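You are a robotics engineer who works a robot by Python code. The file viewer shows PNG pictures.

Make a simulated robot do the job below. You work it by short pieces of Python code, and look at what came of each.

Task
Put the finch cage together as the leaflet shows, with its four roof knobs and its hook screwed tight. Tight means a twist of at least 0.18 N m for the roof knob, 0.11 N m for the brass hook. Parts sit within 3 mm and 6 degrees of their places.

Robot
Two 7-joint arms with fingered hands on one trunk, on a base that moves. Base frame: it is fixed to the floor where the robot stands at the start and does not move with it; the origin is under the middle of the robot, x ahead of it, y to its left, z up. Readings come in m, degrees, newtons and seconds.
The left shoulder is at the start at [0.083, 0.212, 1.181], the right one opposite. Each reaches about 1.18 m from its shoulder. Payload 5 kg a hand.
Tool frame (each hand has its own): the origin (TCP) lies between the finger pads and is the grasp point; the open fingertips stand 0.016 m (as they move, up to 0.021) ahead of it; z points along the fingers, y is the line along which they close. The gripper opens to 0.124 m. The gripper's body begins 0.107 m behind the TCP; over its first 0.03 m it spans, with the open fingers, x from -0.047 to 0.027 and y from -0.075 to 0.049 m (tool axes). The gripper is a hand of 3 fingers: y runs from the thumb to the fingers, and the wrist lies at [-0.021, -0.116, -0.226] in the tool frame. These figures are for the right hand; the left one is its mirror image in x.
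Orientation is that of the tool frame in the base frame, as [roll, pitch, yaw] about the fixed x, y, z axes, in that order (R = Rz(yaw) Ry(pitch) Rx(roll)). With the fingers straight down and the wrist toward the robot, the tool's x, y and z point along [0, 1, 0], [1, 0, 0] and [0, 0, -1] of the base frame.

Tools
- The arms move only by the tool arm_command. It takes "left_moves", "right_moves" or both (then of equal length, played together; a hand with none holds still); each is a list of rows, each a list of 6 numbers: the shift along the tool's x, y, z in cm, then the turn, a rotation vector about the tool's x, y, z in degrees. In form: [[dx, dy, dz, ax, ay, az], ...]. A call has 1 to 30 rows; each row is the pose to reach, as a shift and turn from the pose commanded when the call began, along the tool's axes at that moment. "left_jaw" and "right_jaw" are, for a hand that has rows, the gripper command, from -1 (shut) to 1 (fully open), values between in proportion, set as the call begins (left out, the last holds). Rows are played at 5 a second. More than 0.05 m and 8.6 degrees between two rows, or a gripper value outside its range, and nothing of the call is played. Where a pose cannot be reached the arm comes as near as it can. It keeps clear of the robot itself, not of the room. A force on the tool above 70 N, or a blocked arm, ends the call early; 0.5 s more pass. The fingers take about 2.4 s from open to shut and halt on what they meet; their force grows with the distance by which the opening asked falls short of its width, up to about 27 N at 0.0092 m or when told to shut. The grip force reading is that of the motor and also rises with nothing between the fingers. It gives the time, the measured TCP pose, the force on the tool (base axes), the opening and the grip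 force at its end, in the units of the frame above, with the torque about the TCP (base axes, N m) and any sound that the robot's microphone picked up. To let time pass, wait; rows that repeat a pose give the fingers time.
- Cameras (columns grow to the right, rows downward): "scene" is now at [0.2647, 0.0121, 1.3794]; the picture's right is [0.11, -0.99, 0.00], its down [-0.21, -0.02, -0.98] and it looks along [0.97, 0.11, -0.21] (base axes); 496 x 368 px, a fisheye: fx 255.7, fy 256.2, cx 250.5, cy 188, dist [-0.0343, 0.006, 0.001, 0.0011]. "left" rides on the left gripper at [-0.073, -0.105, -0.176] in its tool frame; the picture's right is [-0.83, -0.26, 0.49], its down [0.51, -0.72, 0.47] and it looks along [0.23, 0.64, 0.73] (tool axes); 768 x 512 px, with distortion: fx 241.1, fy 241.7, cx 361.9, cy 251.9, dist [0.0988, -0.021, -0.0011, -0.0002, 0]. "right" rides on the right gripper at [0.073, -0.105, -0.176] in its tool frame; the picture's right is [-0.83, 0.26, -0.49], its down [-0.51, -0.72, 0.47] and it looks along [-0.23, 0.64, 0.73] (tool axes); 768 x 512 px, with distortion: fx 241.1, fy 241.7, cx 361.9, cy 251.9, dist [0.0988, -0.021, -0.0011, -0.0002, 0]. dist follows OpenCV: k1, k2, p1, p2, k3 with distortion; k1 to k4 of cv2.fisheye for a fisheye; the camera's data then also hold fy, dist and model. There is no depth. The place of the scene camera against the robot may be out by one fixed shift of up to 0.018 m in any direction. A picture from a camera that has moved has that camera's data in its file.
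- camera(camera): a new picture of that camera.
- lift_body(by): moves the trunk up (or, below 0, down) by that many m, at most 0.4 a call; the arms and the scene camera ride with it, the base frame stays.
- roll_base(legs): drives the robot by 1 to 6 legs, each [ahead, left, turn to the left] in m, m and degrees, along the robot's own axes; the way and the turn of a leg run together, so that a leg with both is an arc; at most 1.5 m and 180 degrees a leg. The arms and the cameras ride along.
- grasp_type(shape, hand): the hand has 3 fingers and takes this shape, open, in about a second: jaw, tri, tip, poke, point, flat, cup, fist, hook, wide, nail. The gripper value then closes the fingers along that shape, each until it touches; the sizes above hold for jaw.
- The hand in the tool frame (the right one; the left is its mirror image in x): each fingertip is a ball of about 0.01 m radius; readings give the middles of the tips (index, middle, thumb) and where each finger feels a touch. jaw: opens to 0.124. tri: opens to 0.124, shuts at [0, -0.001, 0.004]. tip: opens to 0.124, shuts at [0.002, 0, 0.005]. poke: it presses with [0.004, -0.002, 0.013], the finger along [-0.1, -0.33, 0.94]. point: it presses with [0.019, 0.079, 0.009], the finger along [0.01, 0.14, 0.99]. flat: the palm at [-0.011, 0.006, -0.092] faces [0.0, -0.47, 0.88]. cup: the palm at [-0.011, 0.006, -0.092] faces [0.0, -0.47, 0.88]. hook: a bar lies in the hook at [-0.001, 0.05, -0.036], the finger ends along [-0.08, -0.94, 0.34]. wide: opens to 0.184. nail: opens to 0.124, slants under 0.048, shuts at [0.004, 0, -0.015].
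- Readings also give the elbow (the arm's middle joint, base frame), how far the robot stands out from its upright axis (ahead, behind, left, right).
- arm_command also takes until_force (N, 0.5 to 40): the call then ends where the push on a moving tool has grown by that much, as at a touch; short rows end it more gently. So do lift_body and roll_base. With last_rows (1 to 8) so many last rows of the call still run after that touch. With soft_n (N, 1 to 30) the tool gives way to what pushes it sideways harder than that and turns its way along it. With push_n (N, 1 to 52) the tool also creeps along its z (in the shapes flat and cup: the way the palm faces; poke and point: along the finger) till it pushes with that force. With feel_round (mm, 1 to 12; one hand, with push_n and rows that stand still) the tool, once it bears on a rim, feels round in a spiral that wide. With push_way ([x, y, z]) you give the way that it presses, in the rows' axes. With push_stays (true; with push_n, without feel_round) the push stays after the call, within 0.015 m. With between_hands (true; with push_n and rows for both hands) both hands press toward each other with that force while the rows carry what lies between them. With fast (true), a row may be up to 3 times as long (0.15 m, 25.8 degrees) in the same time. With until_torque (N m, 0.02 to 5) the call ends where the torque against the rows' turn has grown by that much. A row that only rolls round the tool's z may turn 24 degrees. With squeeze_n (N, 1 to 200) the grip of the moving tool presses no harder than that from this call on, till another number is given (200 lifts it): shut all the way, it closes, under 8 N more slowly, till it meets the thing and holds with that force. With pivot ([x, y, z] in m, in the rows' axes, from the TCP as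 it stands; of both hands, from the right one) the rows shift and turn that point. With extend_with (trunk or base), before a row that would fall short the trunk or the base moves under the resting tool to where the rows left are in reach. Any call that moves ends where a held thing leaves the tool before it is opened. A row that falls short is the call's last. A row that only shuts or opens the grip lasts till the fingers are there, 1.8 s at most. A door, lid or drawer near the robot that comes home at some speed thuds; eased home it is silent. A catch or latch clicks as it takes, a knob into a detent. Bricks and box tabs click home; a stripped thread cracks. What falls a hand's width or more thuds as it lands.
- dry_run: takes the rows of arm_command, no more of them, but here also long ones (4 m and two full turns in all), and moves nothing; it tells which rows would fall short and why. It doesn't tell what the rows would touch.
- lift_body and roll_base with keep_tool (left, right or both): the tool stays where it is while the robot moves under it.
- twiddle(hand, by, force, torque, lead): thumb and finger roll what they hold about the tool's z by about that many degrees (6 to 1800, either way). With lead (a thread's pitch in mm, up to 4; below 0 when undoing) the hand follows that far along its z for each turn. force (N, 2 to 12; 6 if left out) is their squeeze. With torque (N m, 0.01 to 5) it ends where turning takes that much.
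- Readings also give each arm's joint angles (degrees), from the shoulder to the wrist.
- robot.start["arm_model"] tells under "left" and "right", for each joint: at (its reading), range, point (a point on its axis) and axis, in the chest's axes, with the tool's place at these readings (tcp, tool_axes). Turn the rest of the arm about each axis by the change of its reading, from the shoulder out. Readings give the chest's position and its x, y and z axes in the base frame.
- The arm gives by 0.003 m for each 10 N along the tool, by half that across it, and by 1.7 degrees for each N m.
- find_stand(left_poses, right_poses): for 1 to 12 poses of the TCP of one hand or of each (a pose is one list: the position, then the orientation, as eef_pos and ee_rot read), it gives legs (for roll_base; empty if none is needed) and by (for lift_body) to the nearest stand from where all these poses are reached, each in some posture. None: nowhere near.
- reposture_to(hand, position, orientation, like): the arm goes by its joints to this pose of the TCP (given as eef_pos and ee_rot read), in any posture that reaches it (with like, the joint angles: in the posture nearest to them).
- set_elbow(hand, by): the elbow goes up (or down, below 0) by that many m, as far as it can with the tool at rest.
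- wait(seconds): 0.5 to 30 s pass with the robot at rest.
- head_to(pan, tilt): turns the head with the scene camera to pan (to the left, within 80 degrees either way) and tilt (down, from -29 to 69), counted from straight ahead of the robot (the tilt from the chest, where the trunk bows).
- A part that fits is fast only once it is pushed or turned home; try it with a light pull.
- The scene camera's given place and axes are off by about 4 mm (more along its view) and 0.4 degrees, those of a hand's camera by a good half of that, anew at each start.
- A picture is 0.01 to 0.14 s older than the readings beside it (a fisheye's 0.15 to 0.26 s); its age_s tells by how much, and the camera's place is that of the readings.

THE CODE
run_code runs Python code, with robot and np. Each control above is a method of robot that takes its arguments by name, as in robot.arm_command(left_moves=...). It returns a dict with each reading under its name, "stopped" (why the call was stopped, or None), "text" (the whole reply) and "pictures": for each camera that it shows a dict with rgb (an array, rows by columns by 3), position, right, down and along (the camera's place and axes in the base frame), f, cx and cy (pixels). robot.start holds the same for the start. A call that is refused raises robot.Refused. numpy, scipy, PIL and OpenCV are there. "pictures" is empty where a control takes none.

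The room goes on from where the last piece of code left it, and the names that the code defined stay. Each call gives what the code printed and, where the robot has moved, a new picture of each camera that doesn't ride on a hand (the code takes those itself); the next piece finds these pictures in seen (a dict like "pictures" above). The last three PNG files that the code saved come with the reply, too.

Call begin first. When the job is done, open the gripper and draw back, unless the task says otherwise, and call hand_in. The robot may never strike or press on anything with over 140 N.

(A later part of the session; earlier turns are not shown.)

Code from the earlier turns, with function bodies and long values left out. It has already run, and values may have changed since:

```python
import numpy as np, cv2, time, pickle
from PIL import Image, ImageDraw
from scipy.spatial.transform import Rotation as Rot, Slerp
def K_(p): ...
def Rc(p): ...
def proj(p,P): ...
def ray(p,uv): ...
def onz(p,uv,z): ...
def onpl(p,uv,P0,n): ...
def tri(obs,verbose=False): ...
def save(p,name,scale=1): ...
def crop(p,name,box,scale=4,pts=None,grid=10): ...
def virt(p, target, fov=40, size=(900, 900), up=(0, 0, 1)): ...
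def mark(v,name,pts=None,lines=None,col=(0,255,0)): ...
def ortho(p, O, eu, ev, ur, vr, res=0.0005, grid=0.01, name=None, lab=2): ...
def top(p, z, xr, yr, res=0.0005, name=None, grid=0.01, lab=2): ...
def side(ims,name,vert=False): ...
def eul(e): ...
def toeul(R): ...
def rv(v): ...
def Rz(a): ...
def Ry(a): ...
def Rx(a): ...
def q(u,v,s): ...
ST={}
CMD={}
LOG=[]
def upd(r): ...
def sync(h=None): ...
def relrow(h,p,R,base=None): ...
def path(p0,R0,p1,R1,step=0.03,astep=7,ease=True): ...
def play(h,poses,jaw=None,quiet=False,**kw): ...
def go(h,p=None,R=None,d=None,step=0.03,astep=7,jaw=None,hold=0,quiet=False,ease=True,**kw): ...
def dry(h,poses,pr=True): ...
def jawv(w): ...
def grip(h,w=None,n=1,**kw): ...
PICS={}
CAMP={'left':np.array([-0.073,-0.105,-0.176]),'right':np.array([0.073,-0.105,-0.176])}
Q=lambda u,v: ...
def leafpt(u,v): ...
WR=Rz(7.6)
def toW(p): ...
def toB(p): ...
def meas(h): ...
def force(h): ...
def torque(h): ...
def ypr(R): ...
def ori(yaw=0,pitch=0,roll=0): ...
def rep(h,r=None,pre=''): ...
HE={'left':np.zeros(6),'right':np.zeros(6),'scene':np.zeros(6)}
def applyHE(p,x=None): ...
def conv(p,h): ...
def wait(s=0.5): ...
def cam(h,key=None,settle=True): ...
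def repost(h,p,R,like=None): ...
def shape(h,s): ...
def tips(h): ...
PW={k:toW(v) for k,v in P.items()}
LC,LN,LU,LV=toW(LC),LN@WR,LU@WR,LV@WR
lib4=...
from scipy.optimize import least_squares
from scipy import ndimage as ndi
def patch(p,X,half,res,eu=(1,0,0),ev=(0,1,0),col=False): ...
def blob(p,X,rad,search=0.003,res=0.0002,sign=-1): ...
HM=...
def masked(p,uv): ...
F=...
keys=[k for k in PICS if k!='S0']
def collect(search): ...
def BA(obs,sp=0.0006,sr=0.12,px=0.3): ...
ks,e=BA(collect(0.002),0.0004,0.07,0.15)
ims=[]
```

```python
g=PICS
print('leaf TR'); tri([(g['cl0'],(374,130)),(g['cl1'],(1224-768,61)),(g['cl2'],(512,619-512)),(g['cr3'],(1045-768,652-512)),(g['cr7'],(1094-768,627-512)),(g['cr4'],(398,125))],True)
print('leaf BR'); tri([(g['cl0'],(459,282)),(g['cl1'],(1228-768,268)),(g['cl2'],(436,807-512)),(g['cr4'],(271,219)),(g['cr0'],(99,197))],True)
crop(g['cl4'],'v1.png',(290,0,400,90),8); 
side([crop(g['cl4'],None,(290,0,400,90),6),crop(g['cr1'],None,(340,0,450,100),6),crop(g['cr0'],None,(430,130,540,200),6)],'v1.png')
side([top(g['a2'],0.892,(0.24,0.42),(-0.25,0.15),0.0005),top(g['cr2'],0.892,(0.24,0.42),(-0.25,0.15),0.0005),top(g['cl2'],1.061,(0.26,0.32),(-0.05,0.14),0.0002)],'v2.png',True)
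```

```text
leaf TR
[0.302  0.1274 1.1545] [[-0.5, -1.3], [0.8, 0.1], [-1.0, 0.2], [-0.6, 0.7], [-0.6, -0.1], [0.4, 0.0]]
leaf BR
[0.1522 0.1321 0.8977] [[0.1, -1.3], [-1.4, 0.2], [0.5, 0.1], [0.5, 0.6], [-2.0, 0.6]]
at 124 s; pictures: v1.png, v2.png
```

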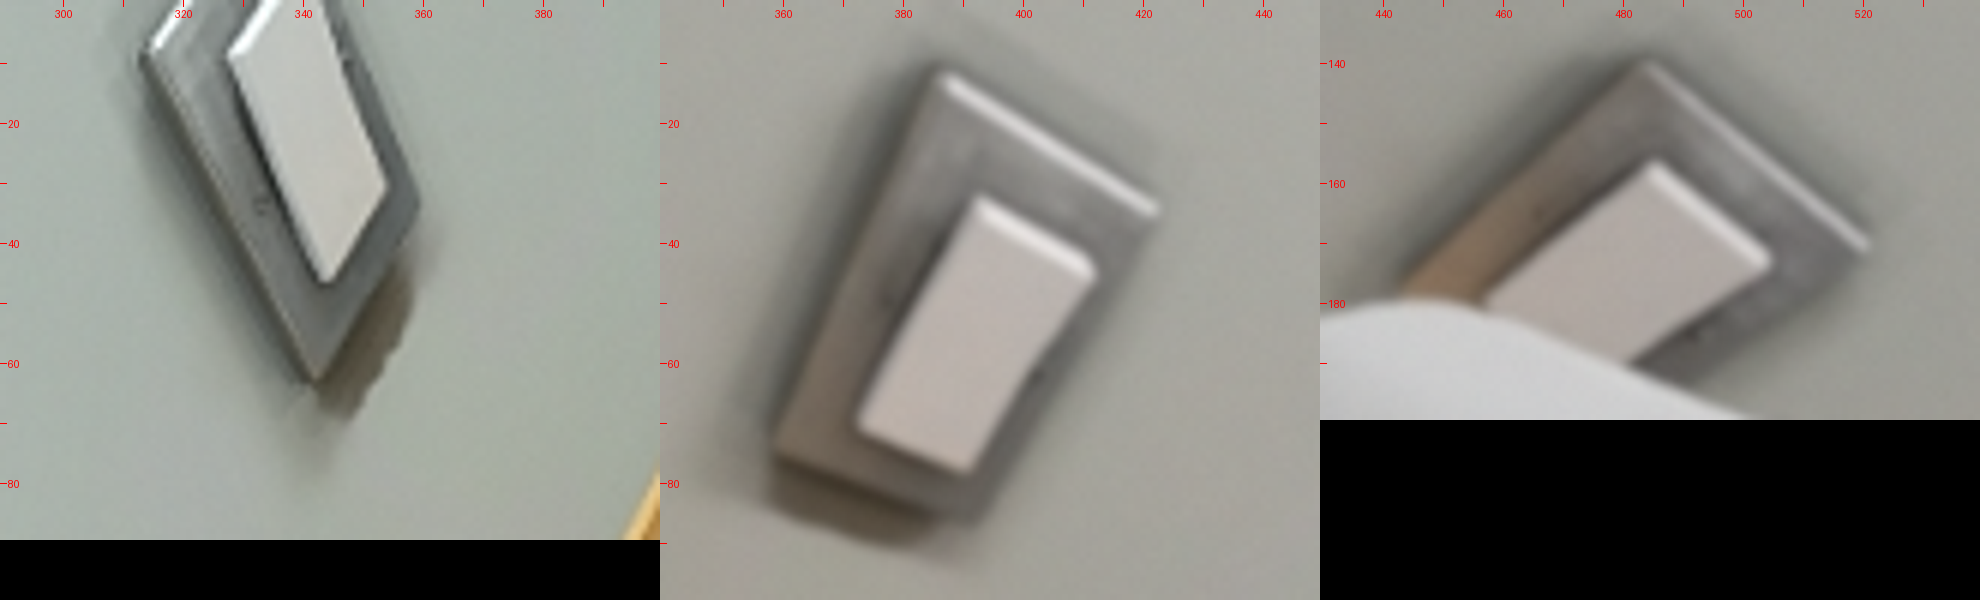

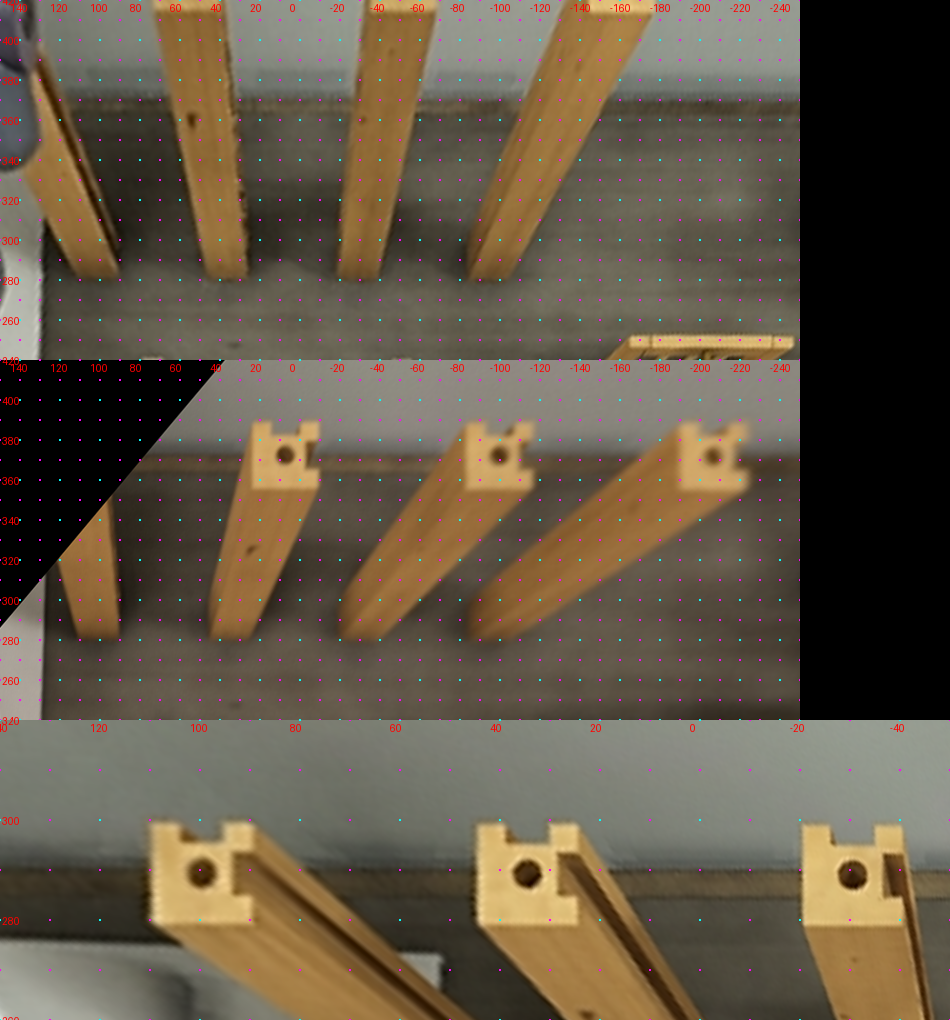

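```python
print('switch TL'); tri([(g['cl4'],(313,9)),(g['cr1'],(385.5,11)),(g['cr0'],(483.5,139.5))],True)
print('switch BL'); tri([(g['cl4'],(342,64)),(g['cr1'],(358,75))],True)
shape('left','tri'); grip('left',0.036,quiet=True)
go('right',(-0.05,-0.50,1.30),ori(0),quiet=True)
ps=[((0.15,-0.02,1.14),ori(0)),((0.26,-0.16,1.13),ori(0)),((0.27,-0.22,1.13),ori(-45)),((0.10,-0.20,1.13),ori(0))]
r=dry('left',[(np.array(p),R) for p,R in ps])
```

```text
switch TL
[ 0.3775 -0.3107  1.2321] [[0.9, 0.9], [0.2, -1.5], [0.2, -0.1]]
switch BL
[ 0.3749 -0.3102  1.1466] [[0.8, 0.7], [0.2, -1.3]]
L t=125 p=[0.0493 0.0998 1.1688] o=[ 0.2 -0.1  0.1] F=[ 0.3  0.6 -0.7] T=[-0.01 -0.03  0.04] w=0.1154 g=0.0 elb=[-0.13  0.55  1.49]
every row is in reach
left fingertips at the last pose, as now bent (base frame): [[0.942, -0.222, 1.123], [0.94, -0.198, 1.123], [0.886, -0.218, 1.125]]
at 131 s; pictures: scene
```

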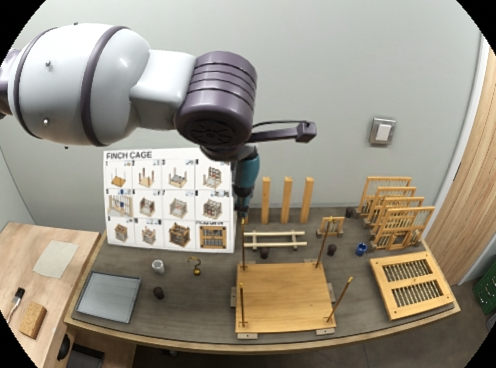

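```python
for i,(p_,R_) in enumerate(ps):
    go('left',p_,R_,astep=8)
    p=cam('left','b%d'%i)
    if i>0: save(p,'v%d.png'%i,1.7)
```

```text
L t=133 p=[ 0.1491 -0.019   1.138 ] o=[0.2 0.  0.1] F=[-1.  -1.5 -0.2] T=[ 0.   -0.04 -0.01] w=0.0364 g=0.1 elb=[-0.06  0.42  1.48]
L t=136 p=[ 0.2611 -0.1582  1.1279] o=[0.2 0.  0.1] F=[-0.2 -0.4 -0.1] T=[-0.   -0.01  0.  ] w=0.0364 g=0.1 elb=[-0.03  0.26  1.43]
L t=138 p=[ 0.2712 -0.2182  1.1292] o=[  0.2   0.1 -44.9] F=[-0.6  0.4  0.4] T=[0.04 0.02 0.01] w=0.0364 g=0.1 elb=[-0.01  0.26  1.38]
L t=141 p=[ 0.1006 -0.1988  1.1285] o=[ 0.2 -0.1 -0.1] F=[ 0.2  1.1 -0.8] T=[0.   0.01 0.01] w=0.0364 g=0.0 elb=[-0.04  0.25  1.47]
at 141 s; pictures: scene, v1.png, v2.png, v3.png
```

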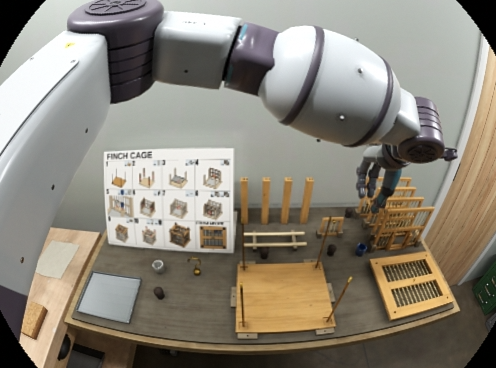

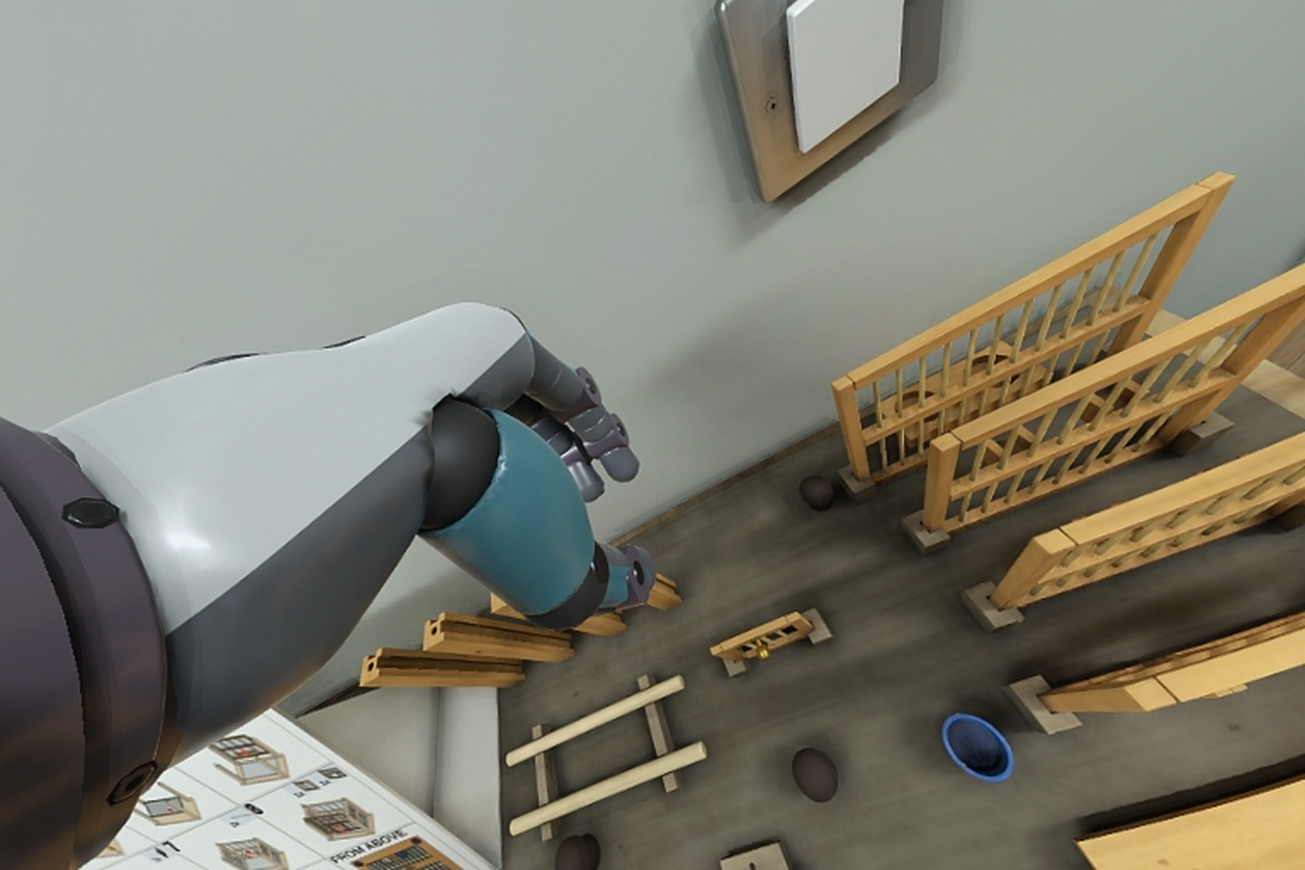

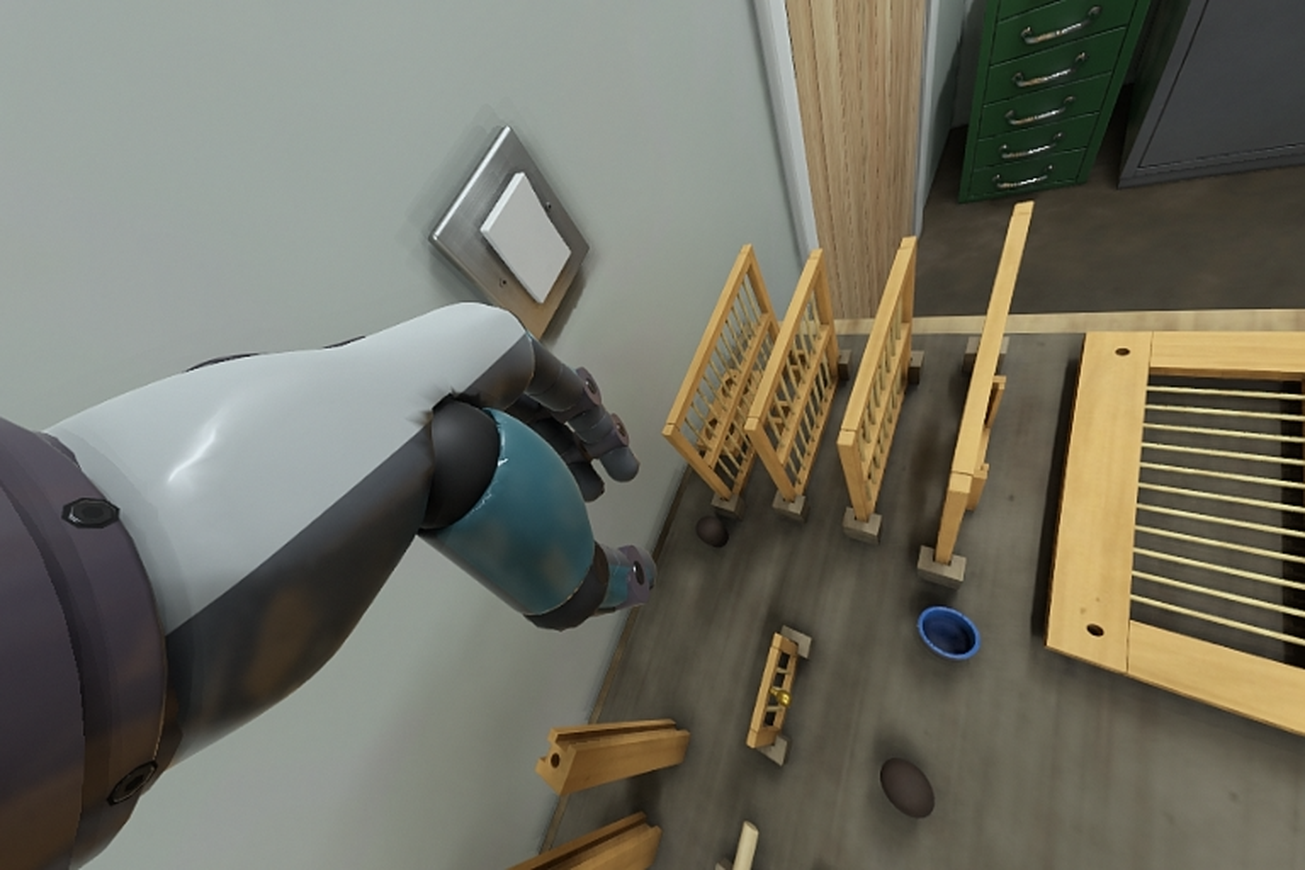

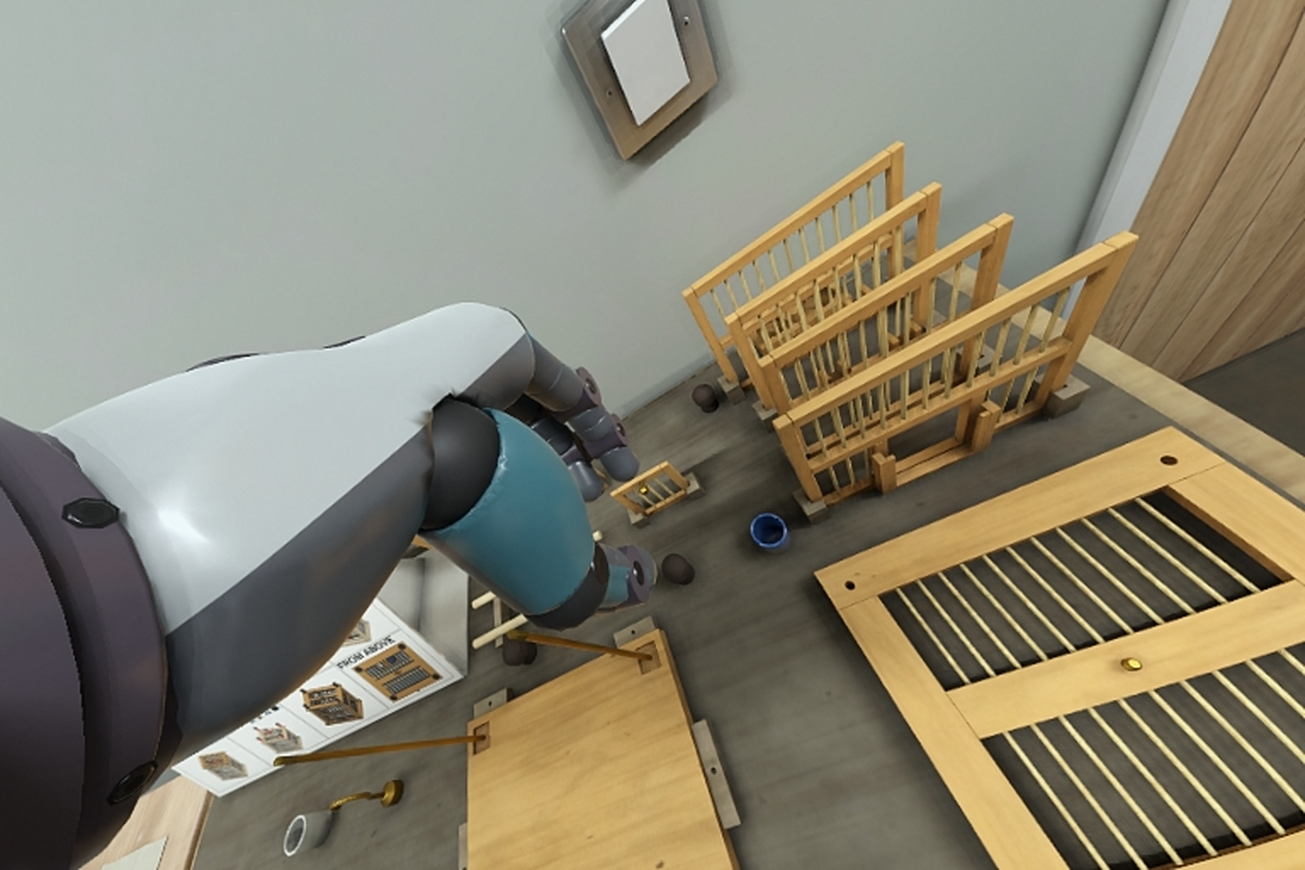

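```python
c0=np.array([0.0013,0.0017,0]); dR=Rz(-0.18)
W0=toB(c0); WR=WR@dR
cv=lambda X:(np.array(X)-c0)@dR
for k,p in PICS.items():
    o,R_=p['raw']; p['raw']=(cv(o),dR.T@R_); applyHE(p)
    for kk in ('tool','cmd'):
        if kk in p: p[kk]=(cv(p[kk][0]),dR.T@p[kk][1])
for f in F: F[f]=cv(F[f])
for h in CMD: CMD[h]=(cv(CMD[h][0]),dR.T@CMD[h][1])
LC=cv(LC)
print({f:np.round(v,4) for f,v in F.items()})
ROD={'FL':np.array([-0.085,0.1]),'FR':np.array([-0.085,-0.1]),'BL':np.array([0.085,0.1]),'BR':np.array([0.085,-0.1])}
def vwin(p,X,half,res,pts=None,lines=None,lab=None):
    dist=np.linalg.norm(np.array(X)-p['position']); n=int(2*half/res)
    v=virt(p,X,2*np.degrees(np.arctan(half/dist)),(n,n)); im=mark(v,None,pts,lines)
    if lab: ImageDraw.Draw(im).text((2,2),lab,fill=(255,255,255))
    return im,v
rows=[]
for rn,xy in ROD.items():
    X=np.array([*xy,1.09]); ims=[]
    cand=[]
    for k,p in PICS.items():
        if k=='S0': continue
        uv=proj(p,X)[0]
        if 10<uv[0]<758 and 10<uv[1]<502 and not masked(p,uv): cand.append((np.linalg.norm(p['position']-X),k))
    for d_,k in sorted(cand)[:8]:
        ims.append(vwin(PICS[k],X,0.012,0.00013,[X],[(X-[0,0,0.003],X-[0,0,0.05])],rn+' '+k)[0])
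    rows.append(side(ims,None))
side(rows,'v1.png',True)
```

```text
{'s1': array([0.1106, 0.0905, 0.9001]), 's2': array([ 0.1106, -0.0908,  0.8999]), 's3': array([0.    , 0.1255, 0.8998]), 's4': array([-0.    , -0.1257,  0.8999]), 's5': array([-0.1106,  0.0904,  0.9   ]), 's6': array([-0.1106, -0.0908,  0.8999]), 'knot': array([-0.0359, -0.0656,  0.9039]), 'p1': array([0.2877, 0.1001, 1.0612]), 'p2': array([0.2879, 0.035 , 1.061 ]), 'p3': array([ 0.288 , -0.03  ,  1.0609]), 'p4': array([ 0.2878, -0.095 ,  1.061 ]), 'h1': array([ 0.0729, -0.2851,  0.9118]), 'h3': array([-0.0967, -0.2846,  0.9125])}
at 141 s; pictures: v1.png
```

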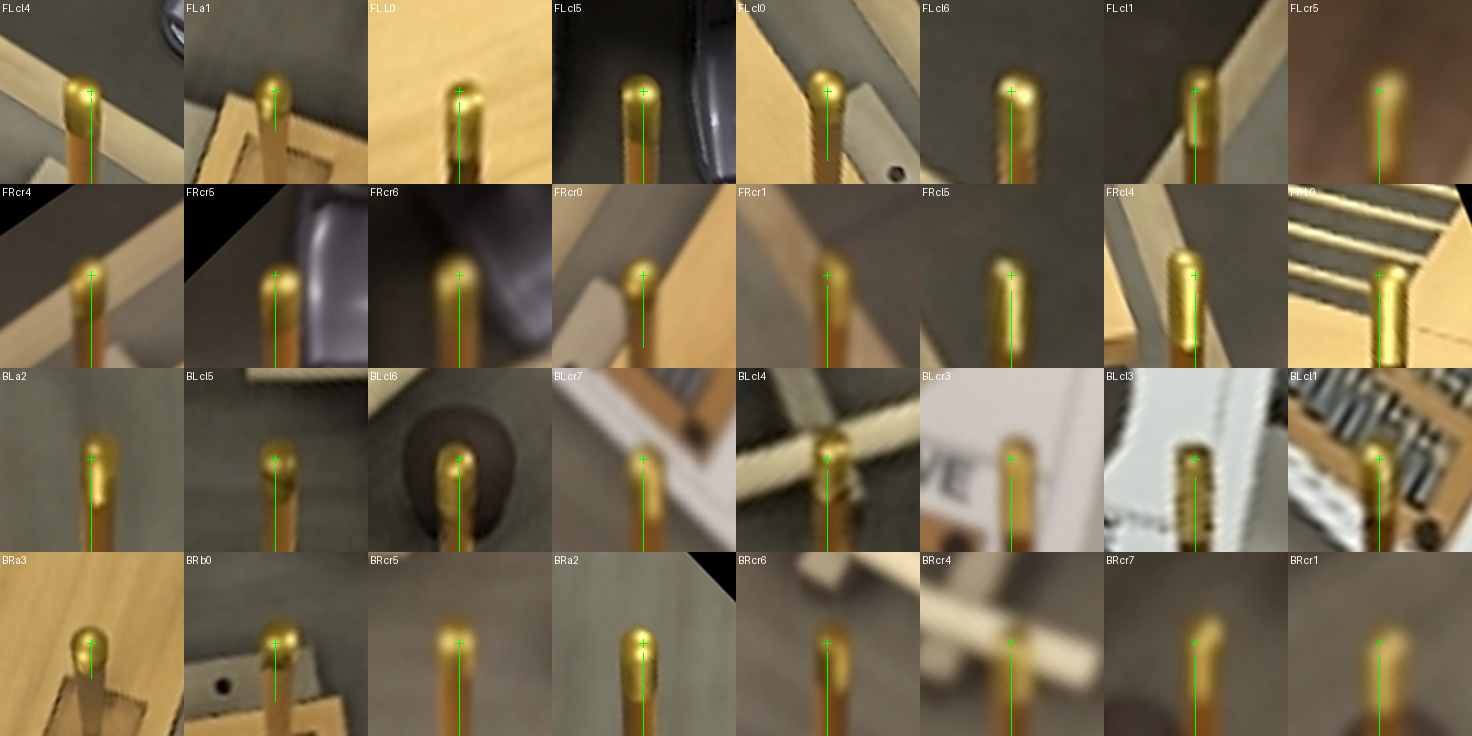

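```python
lib5 = r'''
def err(h,p,R):
    pm,Rm=meas(h); return np.array(p)-pm, Rot.from_matrix(R@Rm.T).as_rotvec()
def fine(h,p,R,n=2,tol=0.0005,atol=0.2,quiet=False,**kw):
    p=np.array(p,float)
    for i in range(n):
        e,w=err(h,p,R)
        if np.linalg.norm(e)<tol and np.degrees(np.linalg.norm(w))<atol: break
        r=go(h,CMD[h][0]+e,Rot.from_rotvec(w).as_matrix()@CMD[h][1],hold=2,quiet=True,**kw)
        if r['stopped']: break
    if not quiet: rep(h,pre='fine ')
def goc(h,p,R,**kw):
    r=go(h,p,R,hold=2,quiet=True,**kw)
    if not r['stopped']: fine(h,p,R)
    return r
def box(c,half,R=np.eye(3)):
    c=np.array(c,float); L=[]
    for ax in range(3):
        o=[i for i in range(3) if i!=ax]
        for s1 in (-1,1):
            for s2 in (-1,1):
                a=np.zeros(3); a[o[0]]=s1*half[o[0]]; a[o[1]]=s2*half[o[1]]; b=a.copy(); a[ax]=-half[ax]; b[ax]=half[ax]
                L.append((c+R@a,c+R@b))
    return L
def circ(c,r,R=np.eye(3),n=16):
    P_=[np.array(c)+R@np.array([r*np.cos(t),r*np.sin(t),0]) for t in np.linspace(0,2*np.pi,n+1)]
    return list(zip(P_[:-1],P_[1:]))
def touches(h):
    return {k:v for k,v in ST.items() if k.startswith(h) and ('touch' in k or 'feel' in k)}
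'''
open('lib5.py','w').write(lib5); exec(lib5)
POST={k:np.array([0.288,y,1.061]) for k,y in zip(['p1','p2','p3','p4'],[0.100,0.035,-0.030,-0.095])}
go('left',(0.2,-0.03,1.13),ori(0),quiet=True)
goc('left',(0.288,-0.030,1.09),ori(0))
p=cam('left')
im,v=vwin(p,POST['p3'],0.06,0.00015,tips('left'),box(POST['p3']-[0,0,0.085],(0.01,0.01,0.085))); im.save('v1.png')
print(tips('left'))
```

```text
fine L t=147 p=[ 0.2863 -0.0288  1.0885] o=[-0.2  0.4 -0.3] F=[ 0.8 -0.2 -0.5] T=[-0.03  0.    0.02] w=0.0364 g=0.1 elb=[-0.03  0.37  1.42]
[[ 0.3132 -0.0407  1.0831]
 [ 0.3152 -0.0172  1.0827]
 [ 0.258  -0.0283  1.0862]]
at 147 s; pictures: scene, v1.png
```

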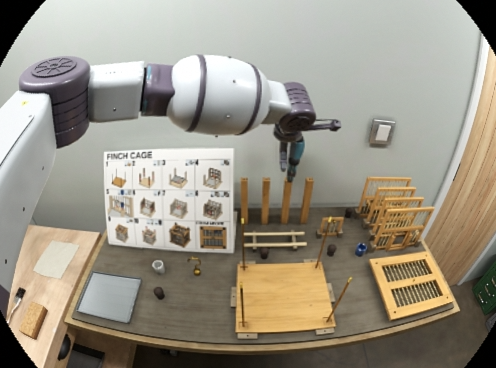

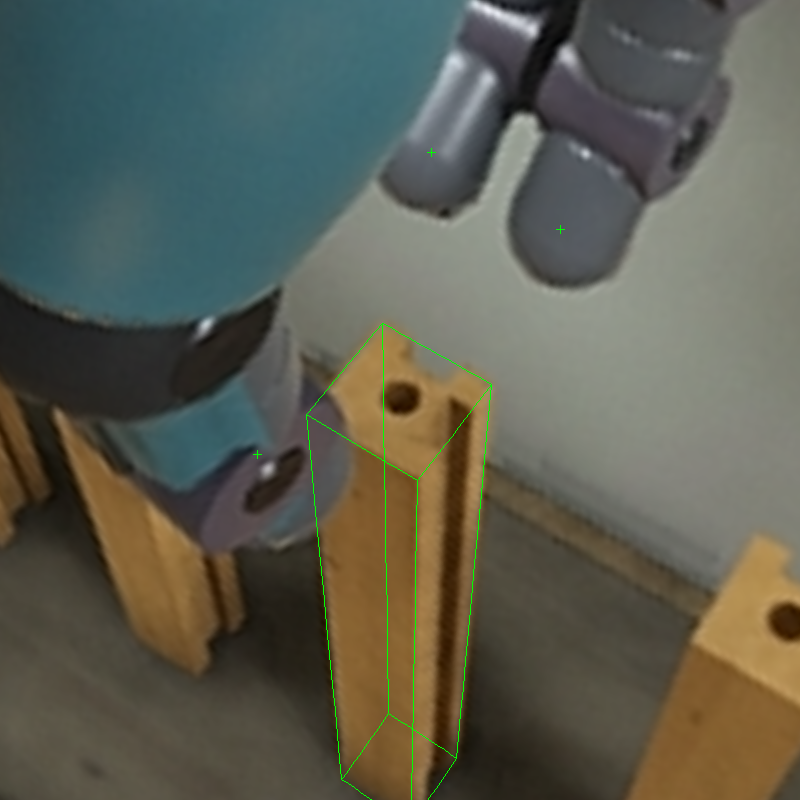

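```python
def show(h,tag=''):
    pm,Rm=meas(h); print(tag,'cmd',np.round(CMD[h][0]*1000,1),np.round(ypr(CMD[h][1]),2),'meas',np.round(pm*1000,1),np.round(ypr(Rm),2),'t',ST['time'])
show('left')
for d in [(0.001,0,0),(0.001,0,0),(0.001,0,0),(-0.001,0,0),(-0.001,0,0),(-0.001,0,0),(0,-0.001,0),(0,-0.001,0),(0,0.001,0),(0,0.001,0),(0,0,0.001),(0,0,0.001),(0,0,-0.001),(0,0,-0.001)]:
    go('left',d=d,quiet=True); show('left',str(d))
wait(1); show('left')
```

```text
cmd [ 287.7  -31.  1089.6] [-0.3   0.2  -0.16] meas [ 286.3  -28.7 1088.3] [-0.1   0.4  -0.32] t 147.2
(0.001, 0, 0) cmd [ 288.7  -31.  1089.6] [-0.3   0.2  -0.16] meas [ 287.9  -30.2 1087.8] [-0.1   0.4  -0.32] t 147.7
(0.001, 0, 0) cmd [ 289.7  -31.  1089.6] [-0.3   0.2  -0.16] meas [ 291.3  -29.5 1088.7] [-0.1   0.4  -0.32] t 148.0
(0.001, 0, 0) cmd [ 290.7  -31.  1089.6] [-0.3   0.2  -0.16] meas [ 290.8  -29.5 1089.1] [-0.1   0.4  -0.32] t 148.9
(-0.001, 0, 0) cmd [ 289.7  -31.  1089.6] [-0.3   0.2  -0.16] meas [ 289.1  -31.2 1088.7] [-0.1   0.4  -0.32] t 149.3
(-0.001, 0, 0) cmd [ 288.7  -31.  1089.6] [-0.3   0.2  -0.16] meas [ 290.3  -29.9 1087.1] [-0.1   0.4  -0.32] t 149.8
(-0.001, 0, 0) cmd [ 287.7  -31.  1089.6] [-0.3   0.2  -0.16] meas [ 290.2  -29.8 1087.4] [-0.1   0.4  -0.32] t 150.1
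(0, -0.001, 0) cmd [ 287.7  -32.  1089.6] [-0.3   0.2  -0.16] meas [ 287.3  -29.8 1086.6] [-0.2   0.4  -0.32] t 150.5
(0, -0.001, 0) cmd [ 287.7  -33.  1089.6] [-0.3   0.2  -0.16] meas [ 287.7  -31.7 1088.8] [-0.1   0.4  -0.32] t 151.0
(0, 0.001, 0) cmd [ 287.7  -32.  1089.6] [-0.3   0.2  -0.16] meas [ 287.6  -29.5 1088.9] [-0.1   0.4  -0.32] t 151.6
(0, 0.001, 0) cmd [ 287.7  -31.  1089.6] [-0.3   0.2  -0.16] meas [ 287.9  -29.9 1088.6] [-0.1   0.4  -0.32] t 152.1
(0, 0, 0.001) cmd [ 287.7  -31.  1090.6] [-0.3   0.2  -0.16] meas [ 286.9  -29.5 1089.7] [-0.1   0.4  -0.32] t 152.7
(0, 0, 0.001) cmd [ 287.7  -31.  1091.6] [-0.3   0.2  -0.16] meas [ 286.9  -29.5 1089.6] [-0.1   0.4  -0.32] t 152.9
(0, 0, -0.001) cmd [ 287.7  -31.  1090.6] [-0.3   0.2  -0.16] meas [ 286.9  -29.5 1089.5] [-0.1   0.4  -0.32] t 153.2
(0, 0, -0.001) cmd [ 287.7  -31.  1089.6] [-0.3   0.2  -0.16] meas [ 287.8  -31.  1086.2] [-0.1   0.4  -0.32] t 153.8
 cmd [ 287.7  -31.  1089.6] [-0.3   0.2  -0.16] meas [ 287.9  -30.9 1086.6] [-0.1   0.4  -0.32] t 154.8
at 155 s; pictures: scene
```

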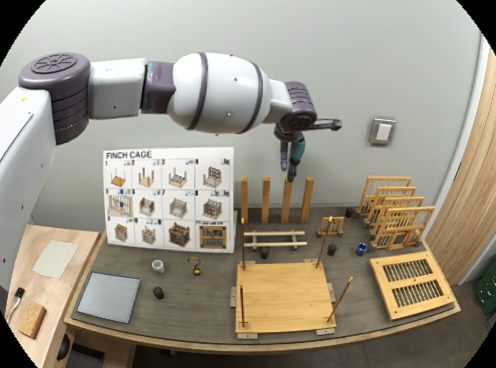

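```python
for k in ['cl0','cl1','cl2','cl3','cl4','cl5','cl6','cr0','cr1','cr2','cr3']:
    p=PICS[k]; o,R_=p['raw']; tp,tR=p['tool']; cp,cR=p['cmd']
    print(k,np.round(tR.T@(o-tp)*1000,1),np.round(cR.T@(o-cp)*1000,1), np.round((tp-cp)*1000,1))
for d in [(0.001,0,0),(0.001,0,0),(0.001,0,0),(-0.001,0,0),(-0.001,0,0),(-0.001,0,0),(0,-0.001,0),(0,-0.001,0),(0,0.001,0),(0,0.001,0)]:
    go('left',d=d,quiet=True); p=cam('left'); 
    b3=blob(p,POST['p3'],0.003,0.004); 
    o=p['raw'][0]-meas('left')[1]@CAMP['left']
    print(d,'cmd',np.round(CMD['left'][0]*1000,1),'meas',np.round(meas('left')[0]*1000,1),'pic',np.round(o*1000,1),'hole',np.round((b3[2]-POST['p3'])*1000,2)[:2],np.round(b3[0],2))
```

```text
cl0 [ -73.2 -104.4 -173.7] [ -73.4 -103.1 -173.4] [1.2 0.6 0. ]
cl1 [ -73.1 -103.7 -174.3] [ -74.4 -102.7 -174.5] [0.8 0.9 0.8]
cl2 [ -73.5 -105.3 -174.4] [ -73.8 -107.3 -174. ] [ 0.2 -1.4  0. ]
cl3 [ -72.6 -105.6 -176.3] [ -72.3 -106.  -173.7] [ 1.   0.8 -1.8]
cl4 [ -71.2 -103.5 -175.3] [ -72.8 -102.4 -174.4] [-0.2 -0.4 -1. ]
cl5 [ -72.3 -104.1 -174.5] [ -73.1 -104.7 -174. ] [-0.8  1.5 -1. ]
cl6 [ -73.7 -105.3 -174.9] [ -73.4 -105.8 -175.3] [ 0.5  1.2 -0.4]
cr0 [  72.9 -104.4 -176.1] [  73.8 -105.8 -174.4] [-1.8 -0.  -1.5]
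cr1 [  73.4 -103.9 -173.6] [  72.7 -105.  -174.7] [-0.7 -0.2  1.5]
cr2 [  74.5 -105.1 -176.5] [  73.  -105.  -173.7] [-1.  -1.  -2.5]
cr3 [  71.5 -103.8 -176.4] [  72.5 -104.9 -175.8] [-0.8  0.8 -0.8]
(0.001, 0, 0) cmd [ 288.7  -31.  1089.6] meas [ 287.9  -31.3 1087.2] pic [ 289.4  -30.4 1087.3] hole [ 0.02 -0.15] [373.34 312.25]
(0.001, 0, 0) cmd [ 289.7  -31.  1089.6] meas [ 289.7  -31.2 1086.5] pic [ 289.6  -30.5 1085.5] hole [-1.07 -0.82] [373.7  313.09]
(0.001, 0, 0) cmd [ 290.7  -31.  1089.6] meas [ 291.   -30.4 1088.4] pic [ 290.5  -30.5 1087.6] hole [-0.08 -0.19] [373.95 313.96]
(-0.001, 0, 0) cmd [ 289.7  -31.  1089.6] meas [ 289.6  -29.9 1086.9] pic [ 290.6  -29.9 1087.2] hole [0.33 0.32] [373.71 313.15]
(-0.001, 0, 0) cmd [ 288.7  -31.  1089.6] meas [ 289.   -28.6 1088.1] pic [ 289.6  -29.2 1087.3] hole [ 0.34 -0.11] [374.32 311.77]
(-0.001, 0, 0) cmd [ 287.7  -31.  1089.6] meas [ 287.6  -29.5 1086.7] pic [ 287.9  -28.8 1087.2] hole [-0.48  0.08] [374.04 310.83]
(0, -0.001, 0) cmd [ 287.7  -32.  1089.6] meas [ 287.4  -30.5 1087.8] pic [ 288.9  -31.  1086.4] hole [ 0.57 -0.94] [373.07 311.49]
(0, -0.001, 0) cmd [ 287.7  -33.  1089.6] meas [ 286.7  -32.1 1087.2] pic [ 287.9  -31.6 1089.1] hole [0.58 0.87] [372.19 311.93]
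(0, 0.001, 0) cmd [ 287.7  -32.  1089.6] meas [ 289.1  -29.5 1087.9] pic [ 288.8  -30.1 1087.4] hole [1.05 0.01] [373.   311.47]
(0, 0.001, 0) cmd [ 287.7  -31.  1089.6] meas [ 289.1  -29.5 1087.9] pic [ 288.8  -30.  1087.4] hole [1.09 0.1 ] [373.   311.45]
at 164 s; pictures: scene
```

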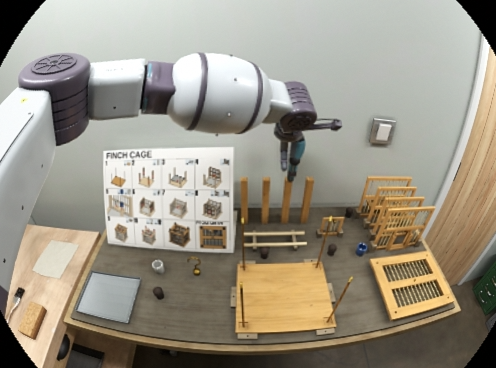

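```python
lib6 = r'''
def play(h,poses,jaw=None,quiet=False,filt=0.35,**kw):
    r=None
    for i in range(0,len(poses),30):
        ch=poses[i:i+30]
        a={h+'_moves':[[float(x) for x in relrow(h,p,R)] for p,R in ch]}
        if jaw is not None: a[h+'_jaw']=float(jaw)
        r=upd(robot.arm_command(**a,**kw)); LOG.append(r['text'])
        p,R=meas(h)
        if r['stopped'] or any(k in kw for k in ('push_n','soft_n','pivot')):
            CMD[h]=(p,R)
            if r['stopped']: break
        else:
            pc,Rcm=np.array(ch[-1][0]),np.array(ch[-1][1])
            e=np.linalg.norm(p-pc); w=Rot.from_matrix(R@Rcm.T).as_rotvec(); ea=np.degrees(np.linalg.norm(w))
            if e>0.005 or ea>2:
                print('!! off by',np.round(p-pc,4),round(ea,1),r['text'][:300]); CMD[h]=(pc,Rcm); r['stopped']='off'; break
            moved=np.linalg.norm(pc-CMD[h][0])>0.0005
            f=filt if (moved and np.linalg.norm(force(h))<5) else 0
            CMD[h]=(pc+f*(p-pc),Rot.from_rotvec(w*f).as_matrix()@Rcm)
    if not quiet or r['stopped']: rep(h,r)
    return r
def goc(h,p,R,**kw):
    q_=kw.pop('quiet',False)
    r=go(h,p,R,quiet=True,**kw)
    if not r['stopped']: r=go(h,p,R,quiet=q_,filt=0)
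    return r
LM={}
def locate(p,search=0.003,pr=True,extra=None):
    applyHE(p); obs=[]
    for nm,(X,rad) in LM.items():
        uv=proj(p,X)[0]
        if masked(p,uv): continue
        b=blob(p,X,rad,search)
        if b is None or b[1]<(0.012 if nm=='knot' else 0.025): continue
        obs.append((nm,X,b[0]))
    if extra: obs+=extra
    if not obs:
        print('no landmarks'); return p
    X=np.array([o[1] for o in obs]); U=np.array([o[2] for o in obs]); q_=dict(p)
    sp,sr=(0.0006,0.08) if p['cam']!='scene' else (0.002,0.2)
    def fun(e):
        applyHE(q_,HE[p['cam']]+e); return np.concatenate([((proj(q_,X)-U)/0.15).ravel(),e[:3]/sp,e[3:]/np.radians(sr)])
    s=least_squares(fun,np.zeros(6),loss='soft_l1',x_scale=0.001)
    applyHE(p,HE[p['cam']]+s.x)
    if pr: print('loc',p['cam'],[(o[0],round(float(np.hypot(*r_)*0.15),1)) for o,r_ in zip(obs,s.fun[:2*len(obs)].reshape(-1,2))],np.round(s.x[:3]*1000,1),np.round(np.degrees(s.x[3:]),2))
    return p
def camtool(h):
    A=[];B=[]
    for k,p in PICS.items():
        if p['cam']==h and 'tool' in p and 'cmd' in p:
            q_=applyHE(dict(p)); tp,tR=p['tool']; A.append(tR.T@(q_['position']-tp)); B.append(tR.T@Rc(q_))
    return np.mean(A,0),Rot.from_matrix(B).mean().as_matrix()
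def toolfrom(p):
    a,B=CT[p['cam']]; R=Rc(p)@B.T; return p['position']-R@a,R
'''
open('lib6.py','w').write(lib6); exec(lib6)
CT={h:camtool(h) for h in ('left','right')}; print(CT)
for k in ('s1','s2','s3','s4','s5','s6','knot'): LM[k]=(F[k],0.002)
for k in ('h1','h3'): LM[k]=(F[k],0.003)
for k in POST: LM[k]=(POST[k],0.003)
CMD['left']=(CMD['left'][0]+np.array([0.0003,0.001,-0.0021]),meas('left')[1])
goc('left',(0.288,-0.030,1.075),ori(0))
r=go('left',(0.288,-0.030,1.052),ori(0),step=0.01,until_force=4)
p=cam('left')
im,v=vwin(p,POST['p3'],0.06,0.0002,tips('left'),box(POST['p3']-[0,0,0.085],(0.01,0.01,0.085)))
r=grip('left',None,squeeze_n=15); print(r['text'])
p=cam('left')
im2,v=vwin(p,POST['p3'],0.06,0.0002,tips('left'),box(POST['p3']-[0,0,0.085],(0.01,0.01,0.085))); side([im,im2],'v1.png')
```

```text
{'left': (array([-0.0719, -0.1035, -0.1721]), array([[-0.8301,  0.5079,  0.2301],
       [-0.2628, -0.7204,  0.6418],
       [ 0.4917,  0.4723,  0.7315]])), 'right': (array([ 0.0711, -0.1022, -0.1751]), array([[-0.8325, -0.5044, -0.2292],
       [ 0.2619, -0.7229,  0.6394],
       [-0.4883,  0.4723,  0.7339]]))}
L t=165 p=[ 0.2872 -0.0305  1.0751] o=[-0.3 -0.1  0.2] F=[0.9 0.4 0.5] T=[ 0.01 -0.03 -0.02] w=0.0364 g=0.1 elb=[-0.03  0.37  1.41]
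L t=167 p=[ 0.2872 -0.0286  1.0524] o=[-0.3 -0.1  0.2] F=[0.3 0.3 0.5] T=[-0.02  0.01  0.01] w=0.0364 g=0.1 elb=[-0.03  0.37  1.4 ]
L t=169 p=[ 0.2886 -0.0289  1.0518] o=[-0.2 -0.2  0.2] F=[-0.3 -0.4  0.1] T=[-0.03 -0.03 -0.03] w=0.0154 g=14.8 elb=[-0.03  0.37  1.4 ] |left_mean force: [-0.21, 0.01, 0.38] |left_touch: [[-0.0109, 0.01, 0.0048], [0.0087, 0.0108, 0.0054], [0.0, -0.0096, 0.0026]]
time: 168.8
left_eef_pos: [1.0787, -0.0193, 1.0518]
left_ee_rot: [179.8, 0.2, 97.6]
left_wrist_force: [-0.3, -0.4, 0.1]
left_mean force: [-0.21, 0.01, 0.38]
left_ft_torque: [-0.03, -0.03, -0.03]
left_gripper_width: 0.0154
left_grip_force: 14.8
left_shape: tri
left_fingertips: [[-0.0128, 0.0168, 0.0056], [0.0124, 0.0158, 0.0057], [0.0006, -0.0177, 0.0028]]
left_touch: [[-0.0109, 0.01, 0.0048], [0.0087, 0.0108, 0.0054], [0.0, -0.0096, 0.0026]]
left_joint angles: [123.6, 14.3, -112.5, 85.6, 66.1, -62.0, 82.6]
left_elbow: [0.7111, 0.3345, 1.4013]
right_eef_pos: [0.8025, -0.5319, 1.3009]
right_ee_rot: [179.8, 0.2, 97.5]
right_wrist_force: [0.1, 0.6, -0.2]
right_mean force: [0.06, 0.2, -0.18]
right_ft_torque: [-0.01, -0.01, 0.01]
right_gripper_width: 0.0126
right_grip_force: 0.1
right_shape: jaw
right_fingertips: [[0.0087, 0.016, 0.005], [-0.0154, 0.0157, 0.004], [-0.0007, -0.0168, 0.0043]]
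right_joint angles: [149.6, 98.9, -94.9, 116.0, 88.6, -87.7, 16.7]
right_elbow: [0.3486, -0.7076, 1.2788]
left joints allow a turn about the tool's z of: [140.0, -110.0]
trunk travel left (down, up): [-0.494, 0.069]
robot x, y, heading: [0.2397, -0.0263, 7.0]
stands out: [0.899, 0.26, 0.386, 0.762]
chest position: [0.2731, -0.021, 1.3141]
chest axes: [[0.9305, 0.1159, -0.3474], [-0.1236, 0.9923, 0.0], [0.3448, 0.0429, 0.9377]]
head pan, tilt: [0.0, 35.0]
at 169 s; pictures: scene, v1.png
```

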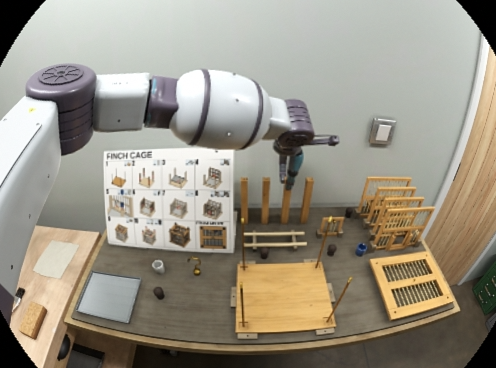

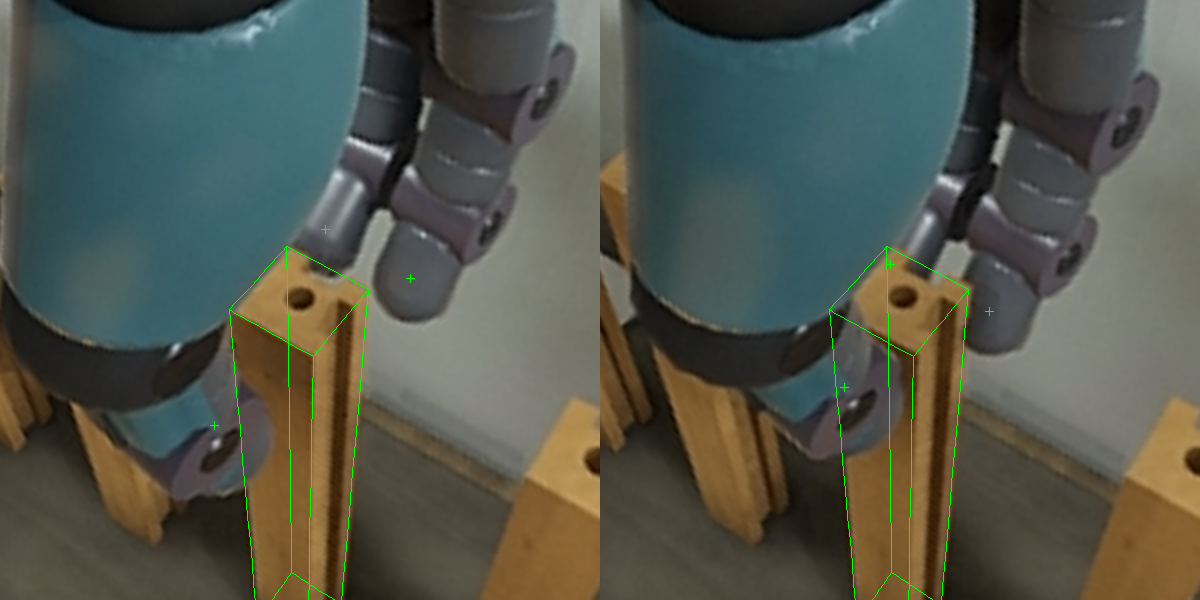

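```python
LM.pop('p3')
gp=toolfrom(p); print(gp[0],ypr(gp[1]))
go('left',d=(0,0,0.01),step=0.005,quiet=True)
go('left',(0.27,-0.03,1.275),ori(0),step=0.025)
r=dry('left',[(np.array([-0.085,0.1,1.275]),ori(0)),(np.array([-0.085,0.1,1.06]),ori(0))])
r=dry('right',[(np.array([0.05,-0.25,1.15]),ori(20)),(np.array([0.02,-0.0,1.05]),ori(50))])
```

```text
[ 0.2882 -0.0297  1.0533] [-0.2708 -0.3092  0.1264]
L t=173 p=[ 0.2696 -0.0307  1.2758] o=[ 0.1 -0.1  0.3] F=[ 0.2 -0.   0. ] T=[0.04 0.01 0.04] w=0.0153 g=15.1 elb=[-0.06  0.37  1.51] |left_touch: [[-0.0113, 0.0097, 0.005], [0.009, 0.0108, 0.0049], [0.0003, -0.0094, 0.0024]]
left hand would fall short: row 2 (row 2: joint 4 at its end (1 is at the shoulder); short by 0.139 m and 0.0 degrees; the last pose is in reach with the trunk moved by 0.05 m; with extend_with the robot looks for a place from which the rows are in reach)
left fingertips at the last pose, as now bent (base frame): [[0.71, 0.051, 1.056], [0.706, 0.076, 1.056], [0.674, 0.059, 1.058]]
every row is in reach
right fingertips at the last pose, as now bent (base frame): [[0.81, -0.009, 1.044], [0.83, -0.021, 1.045], [0.799, -0.041, 1.045]]
at 173 s; pictures: scene
```

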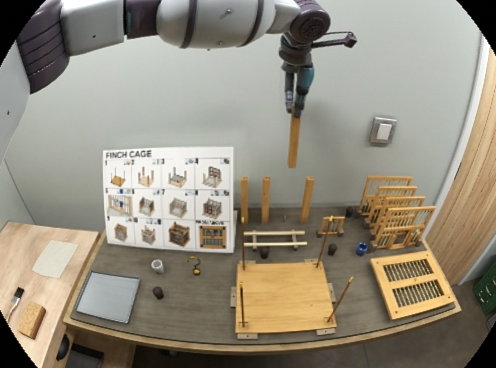

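```python
def roll(legs,**kw):
    old={h:meas(h) for h in CMD}
    r=upd(robot.roll_base(legs=legs,**kw)); 
    if r['stopped']: print('STOP',r['stopped'])
    wait(1); sync(); print('base',ST['robot x, y, heading']); rep('left'); rep('right'); return r
roll([[-0.09,0,0]])
r=dry('left',[(np.array([-0.085,0.1,1.275]),ori(0)),(np.array([-0.085,0.1,1.06]),ori(0))])
r=dry('right',[(np.array([0.05,-0.25,1.15]),ori(20)),(np.array([0.02,-0.0,1.05]),ori(50))])
```

```text
base [0.1504, -0.0378, 7.0]
L t=176 p=[ 0.181  -0.0313  1.2757] o=[ 0.2 -0.2  0.3] F=[0.5 0.8 0.5] T=[-0.   -0.01 -0.02] w=0.0153 g=15.1 elb=[-0.16  0.38  1.51]
R t=176 p=[-0.1417 -0.5019  1.3009] o=[-0.2 -0.2  0.1] F=[ 0.7 -0.9  0.3] T=[-0.02  0.01  0.  ] w=0.0126 g=0.0 elb=[-0.61 -0.62  1.27]
every row is in reach
left fingertips at the last pose, as now bent (base frame): [[0.709, 0.051, 1.054], [0.705, 0.076, 1.054], [0.673, 0.059, 1.056]]
every row is in reach
right fingertips at the last pose, as now bent (base frame): [[0.811, -0.007, 1.043], [0.83, -0.02, 1.044], [0.8, -0.04, 1.044]]
at 176 s; pictures: scene
```

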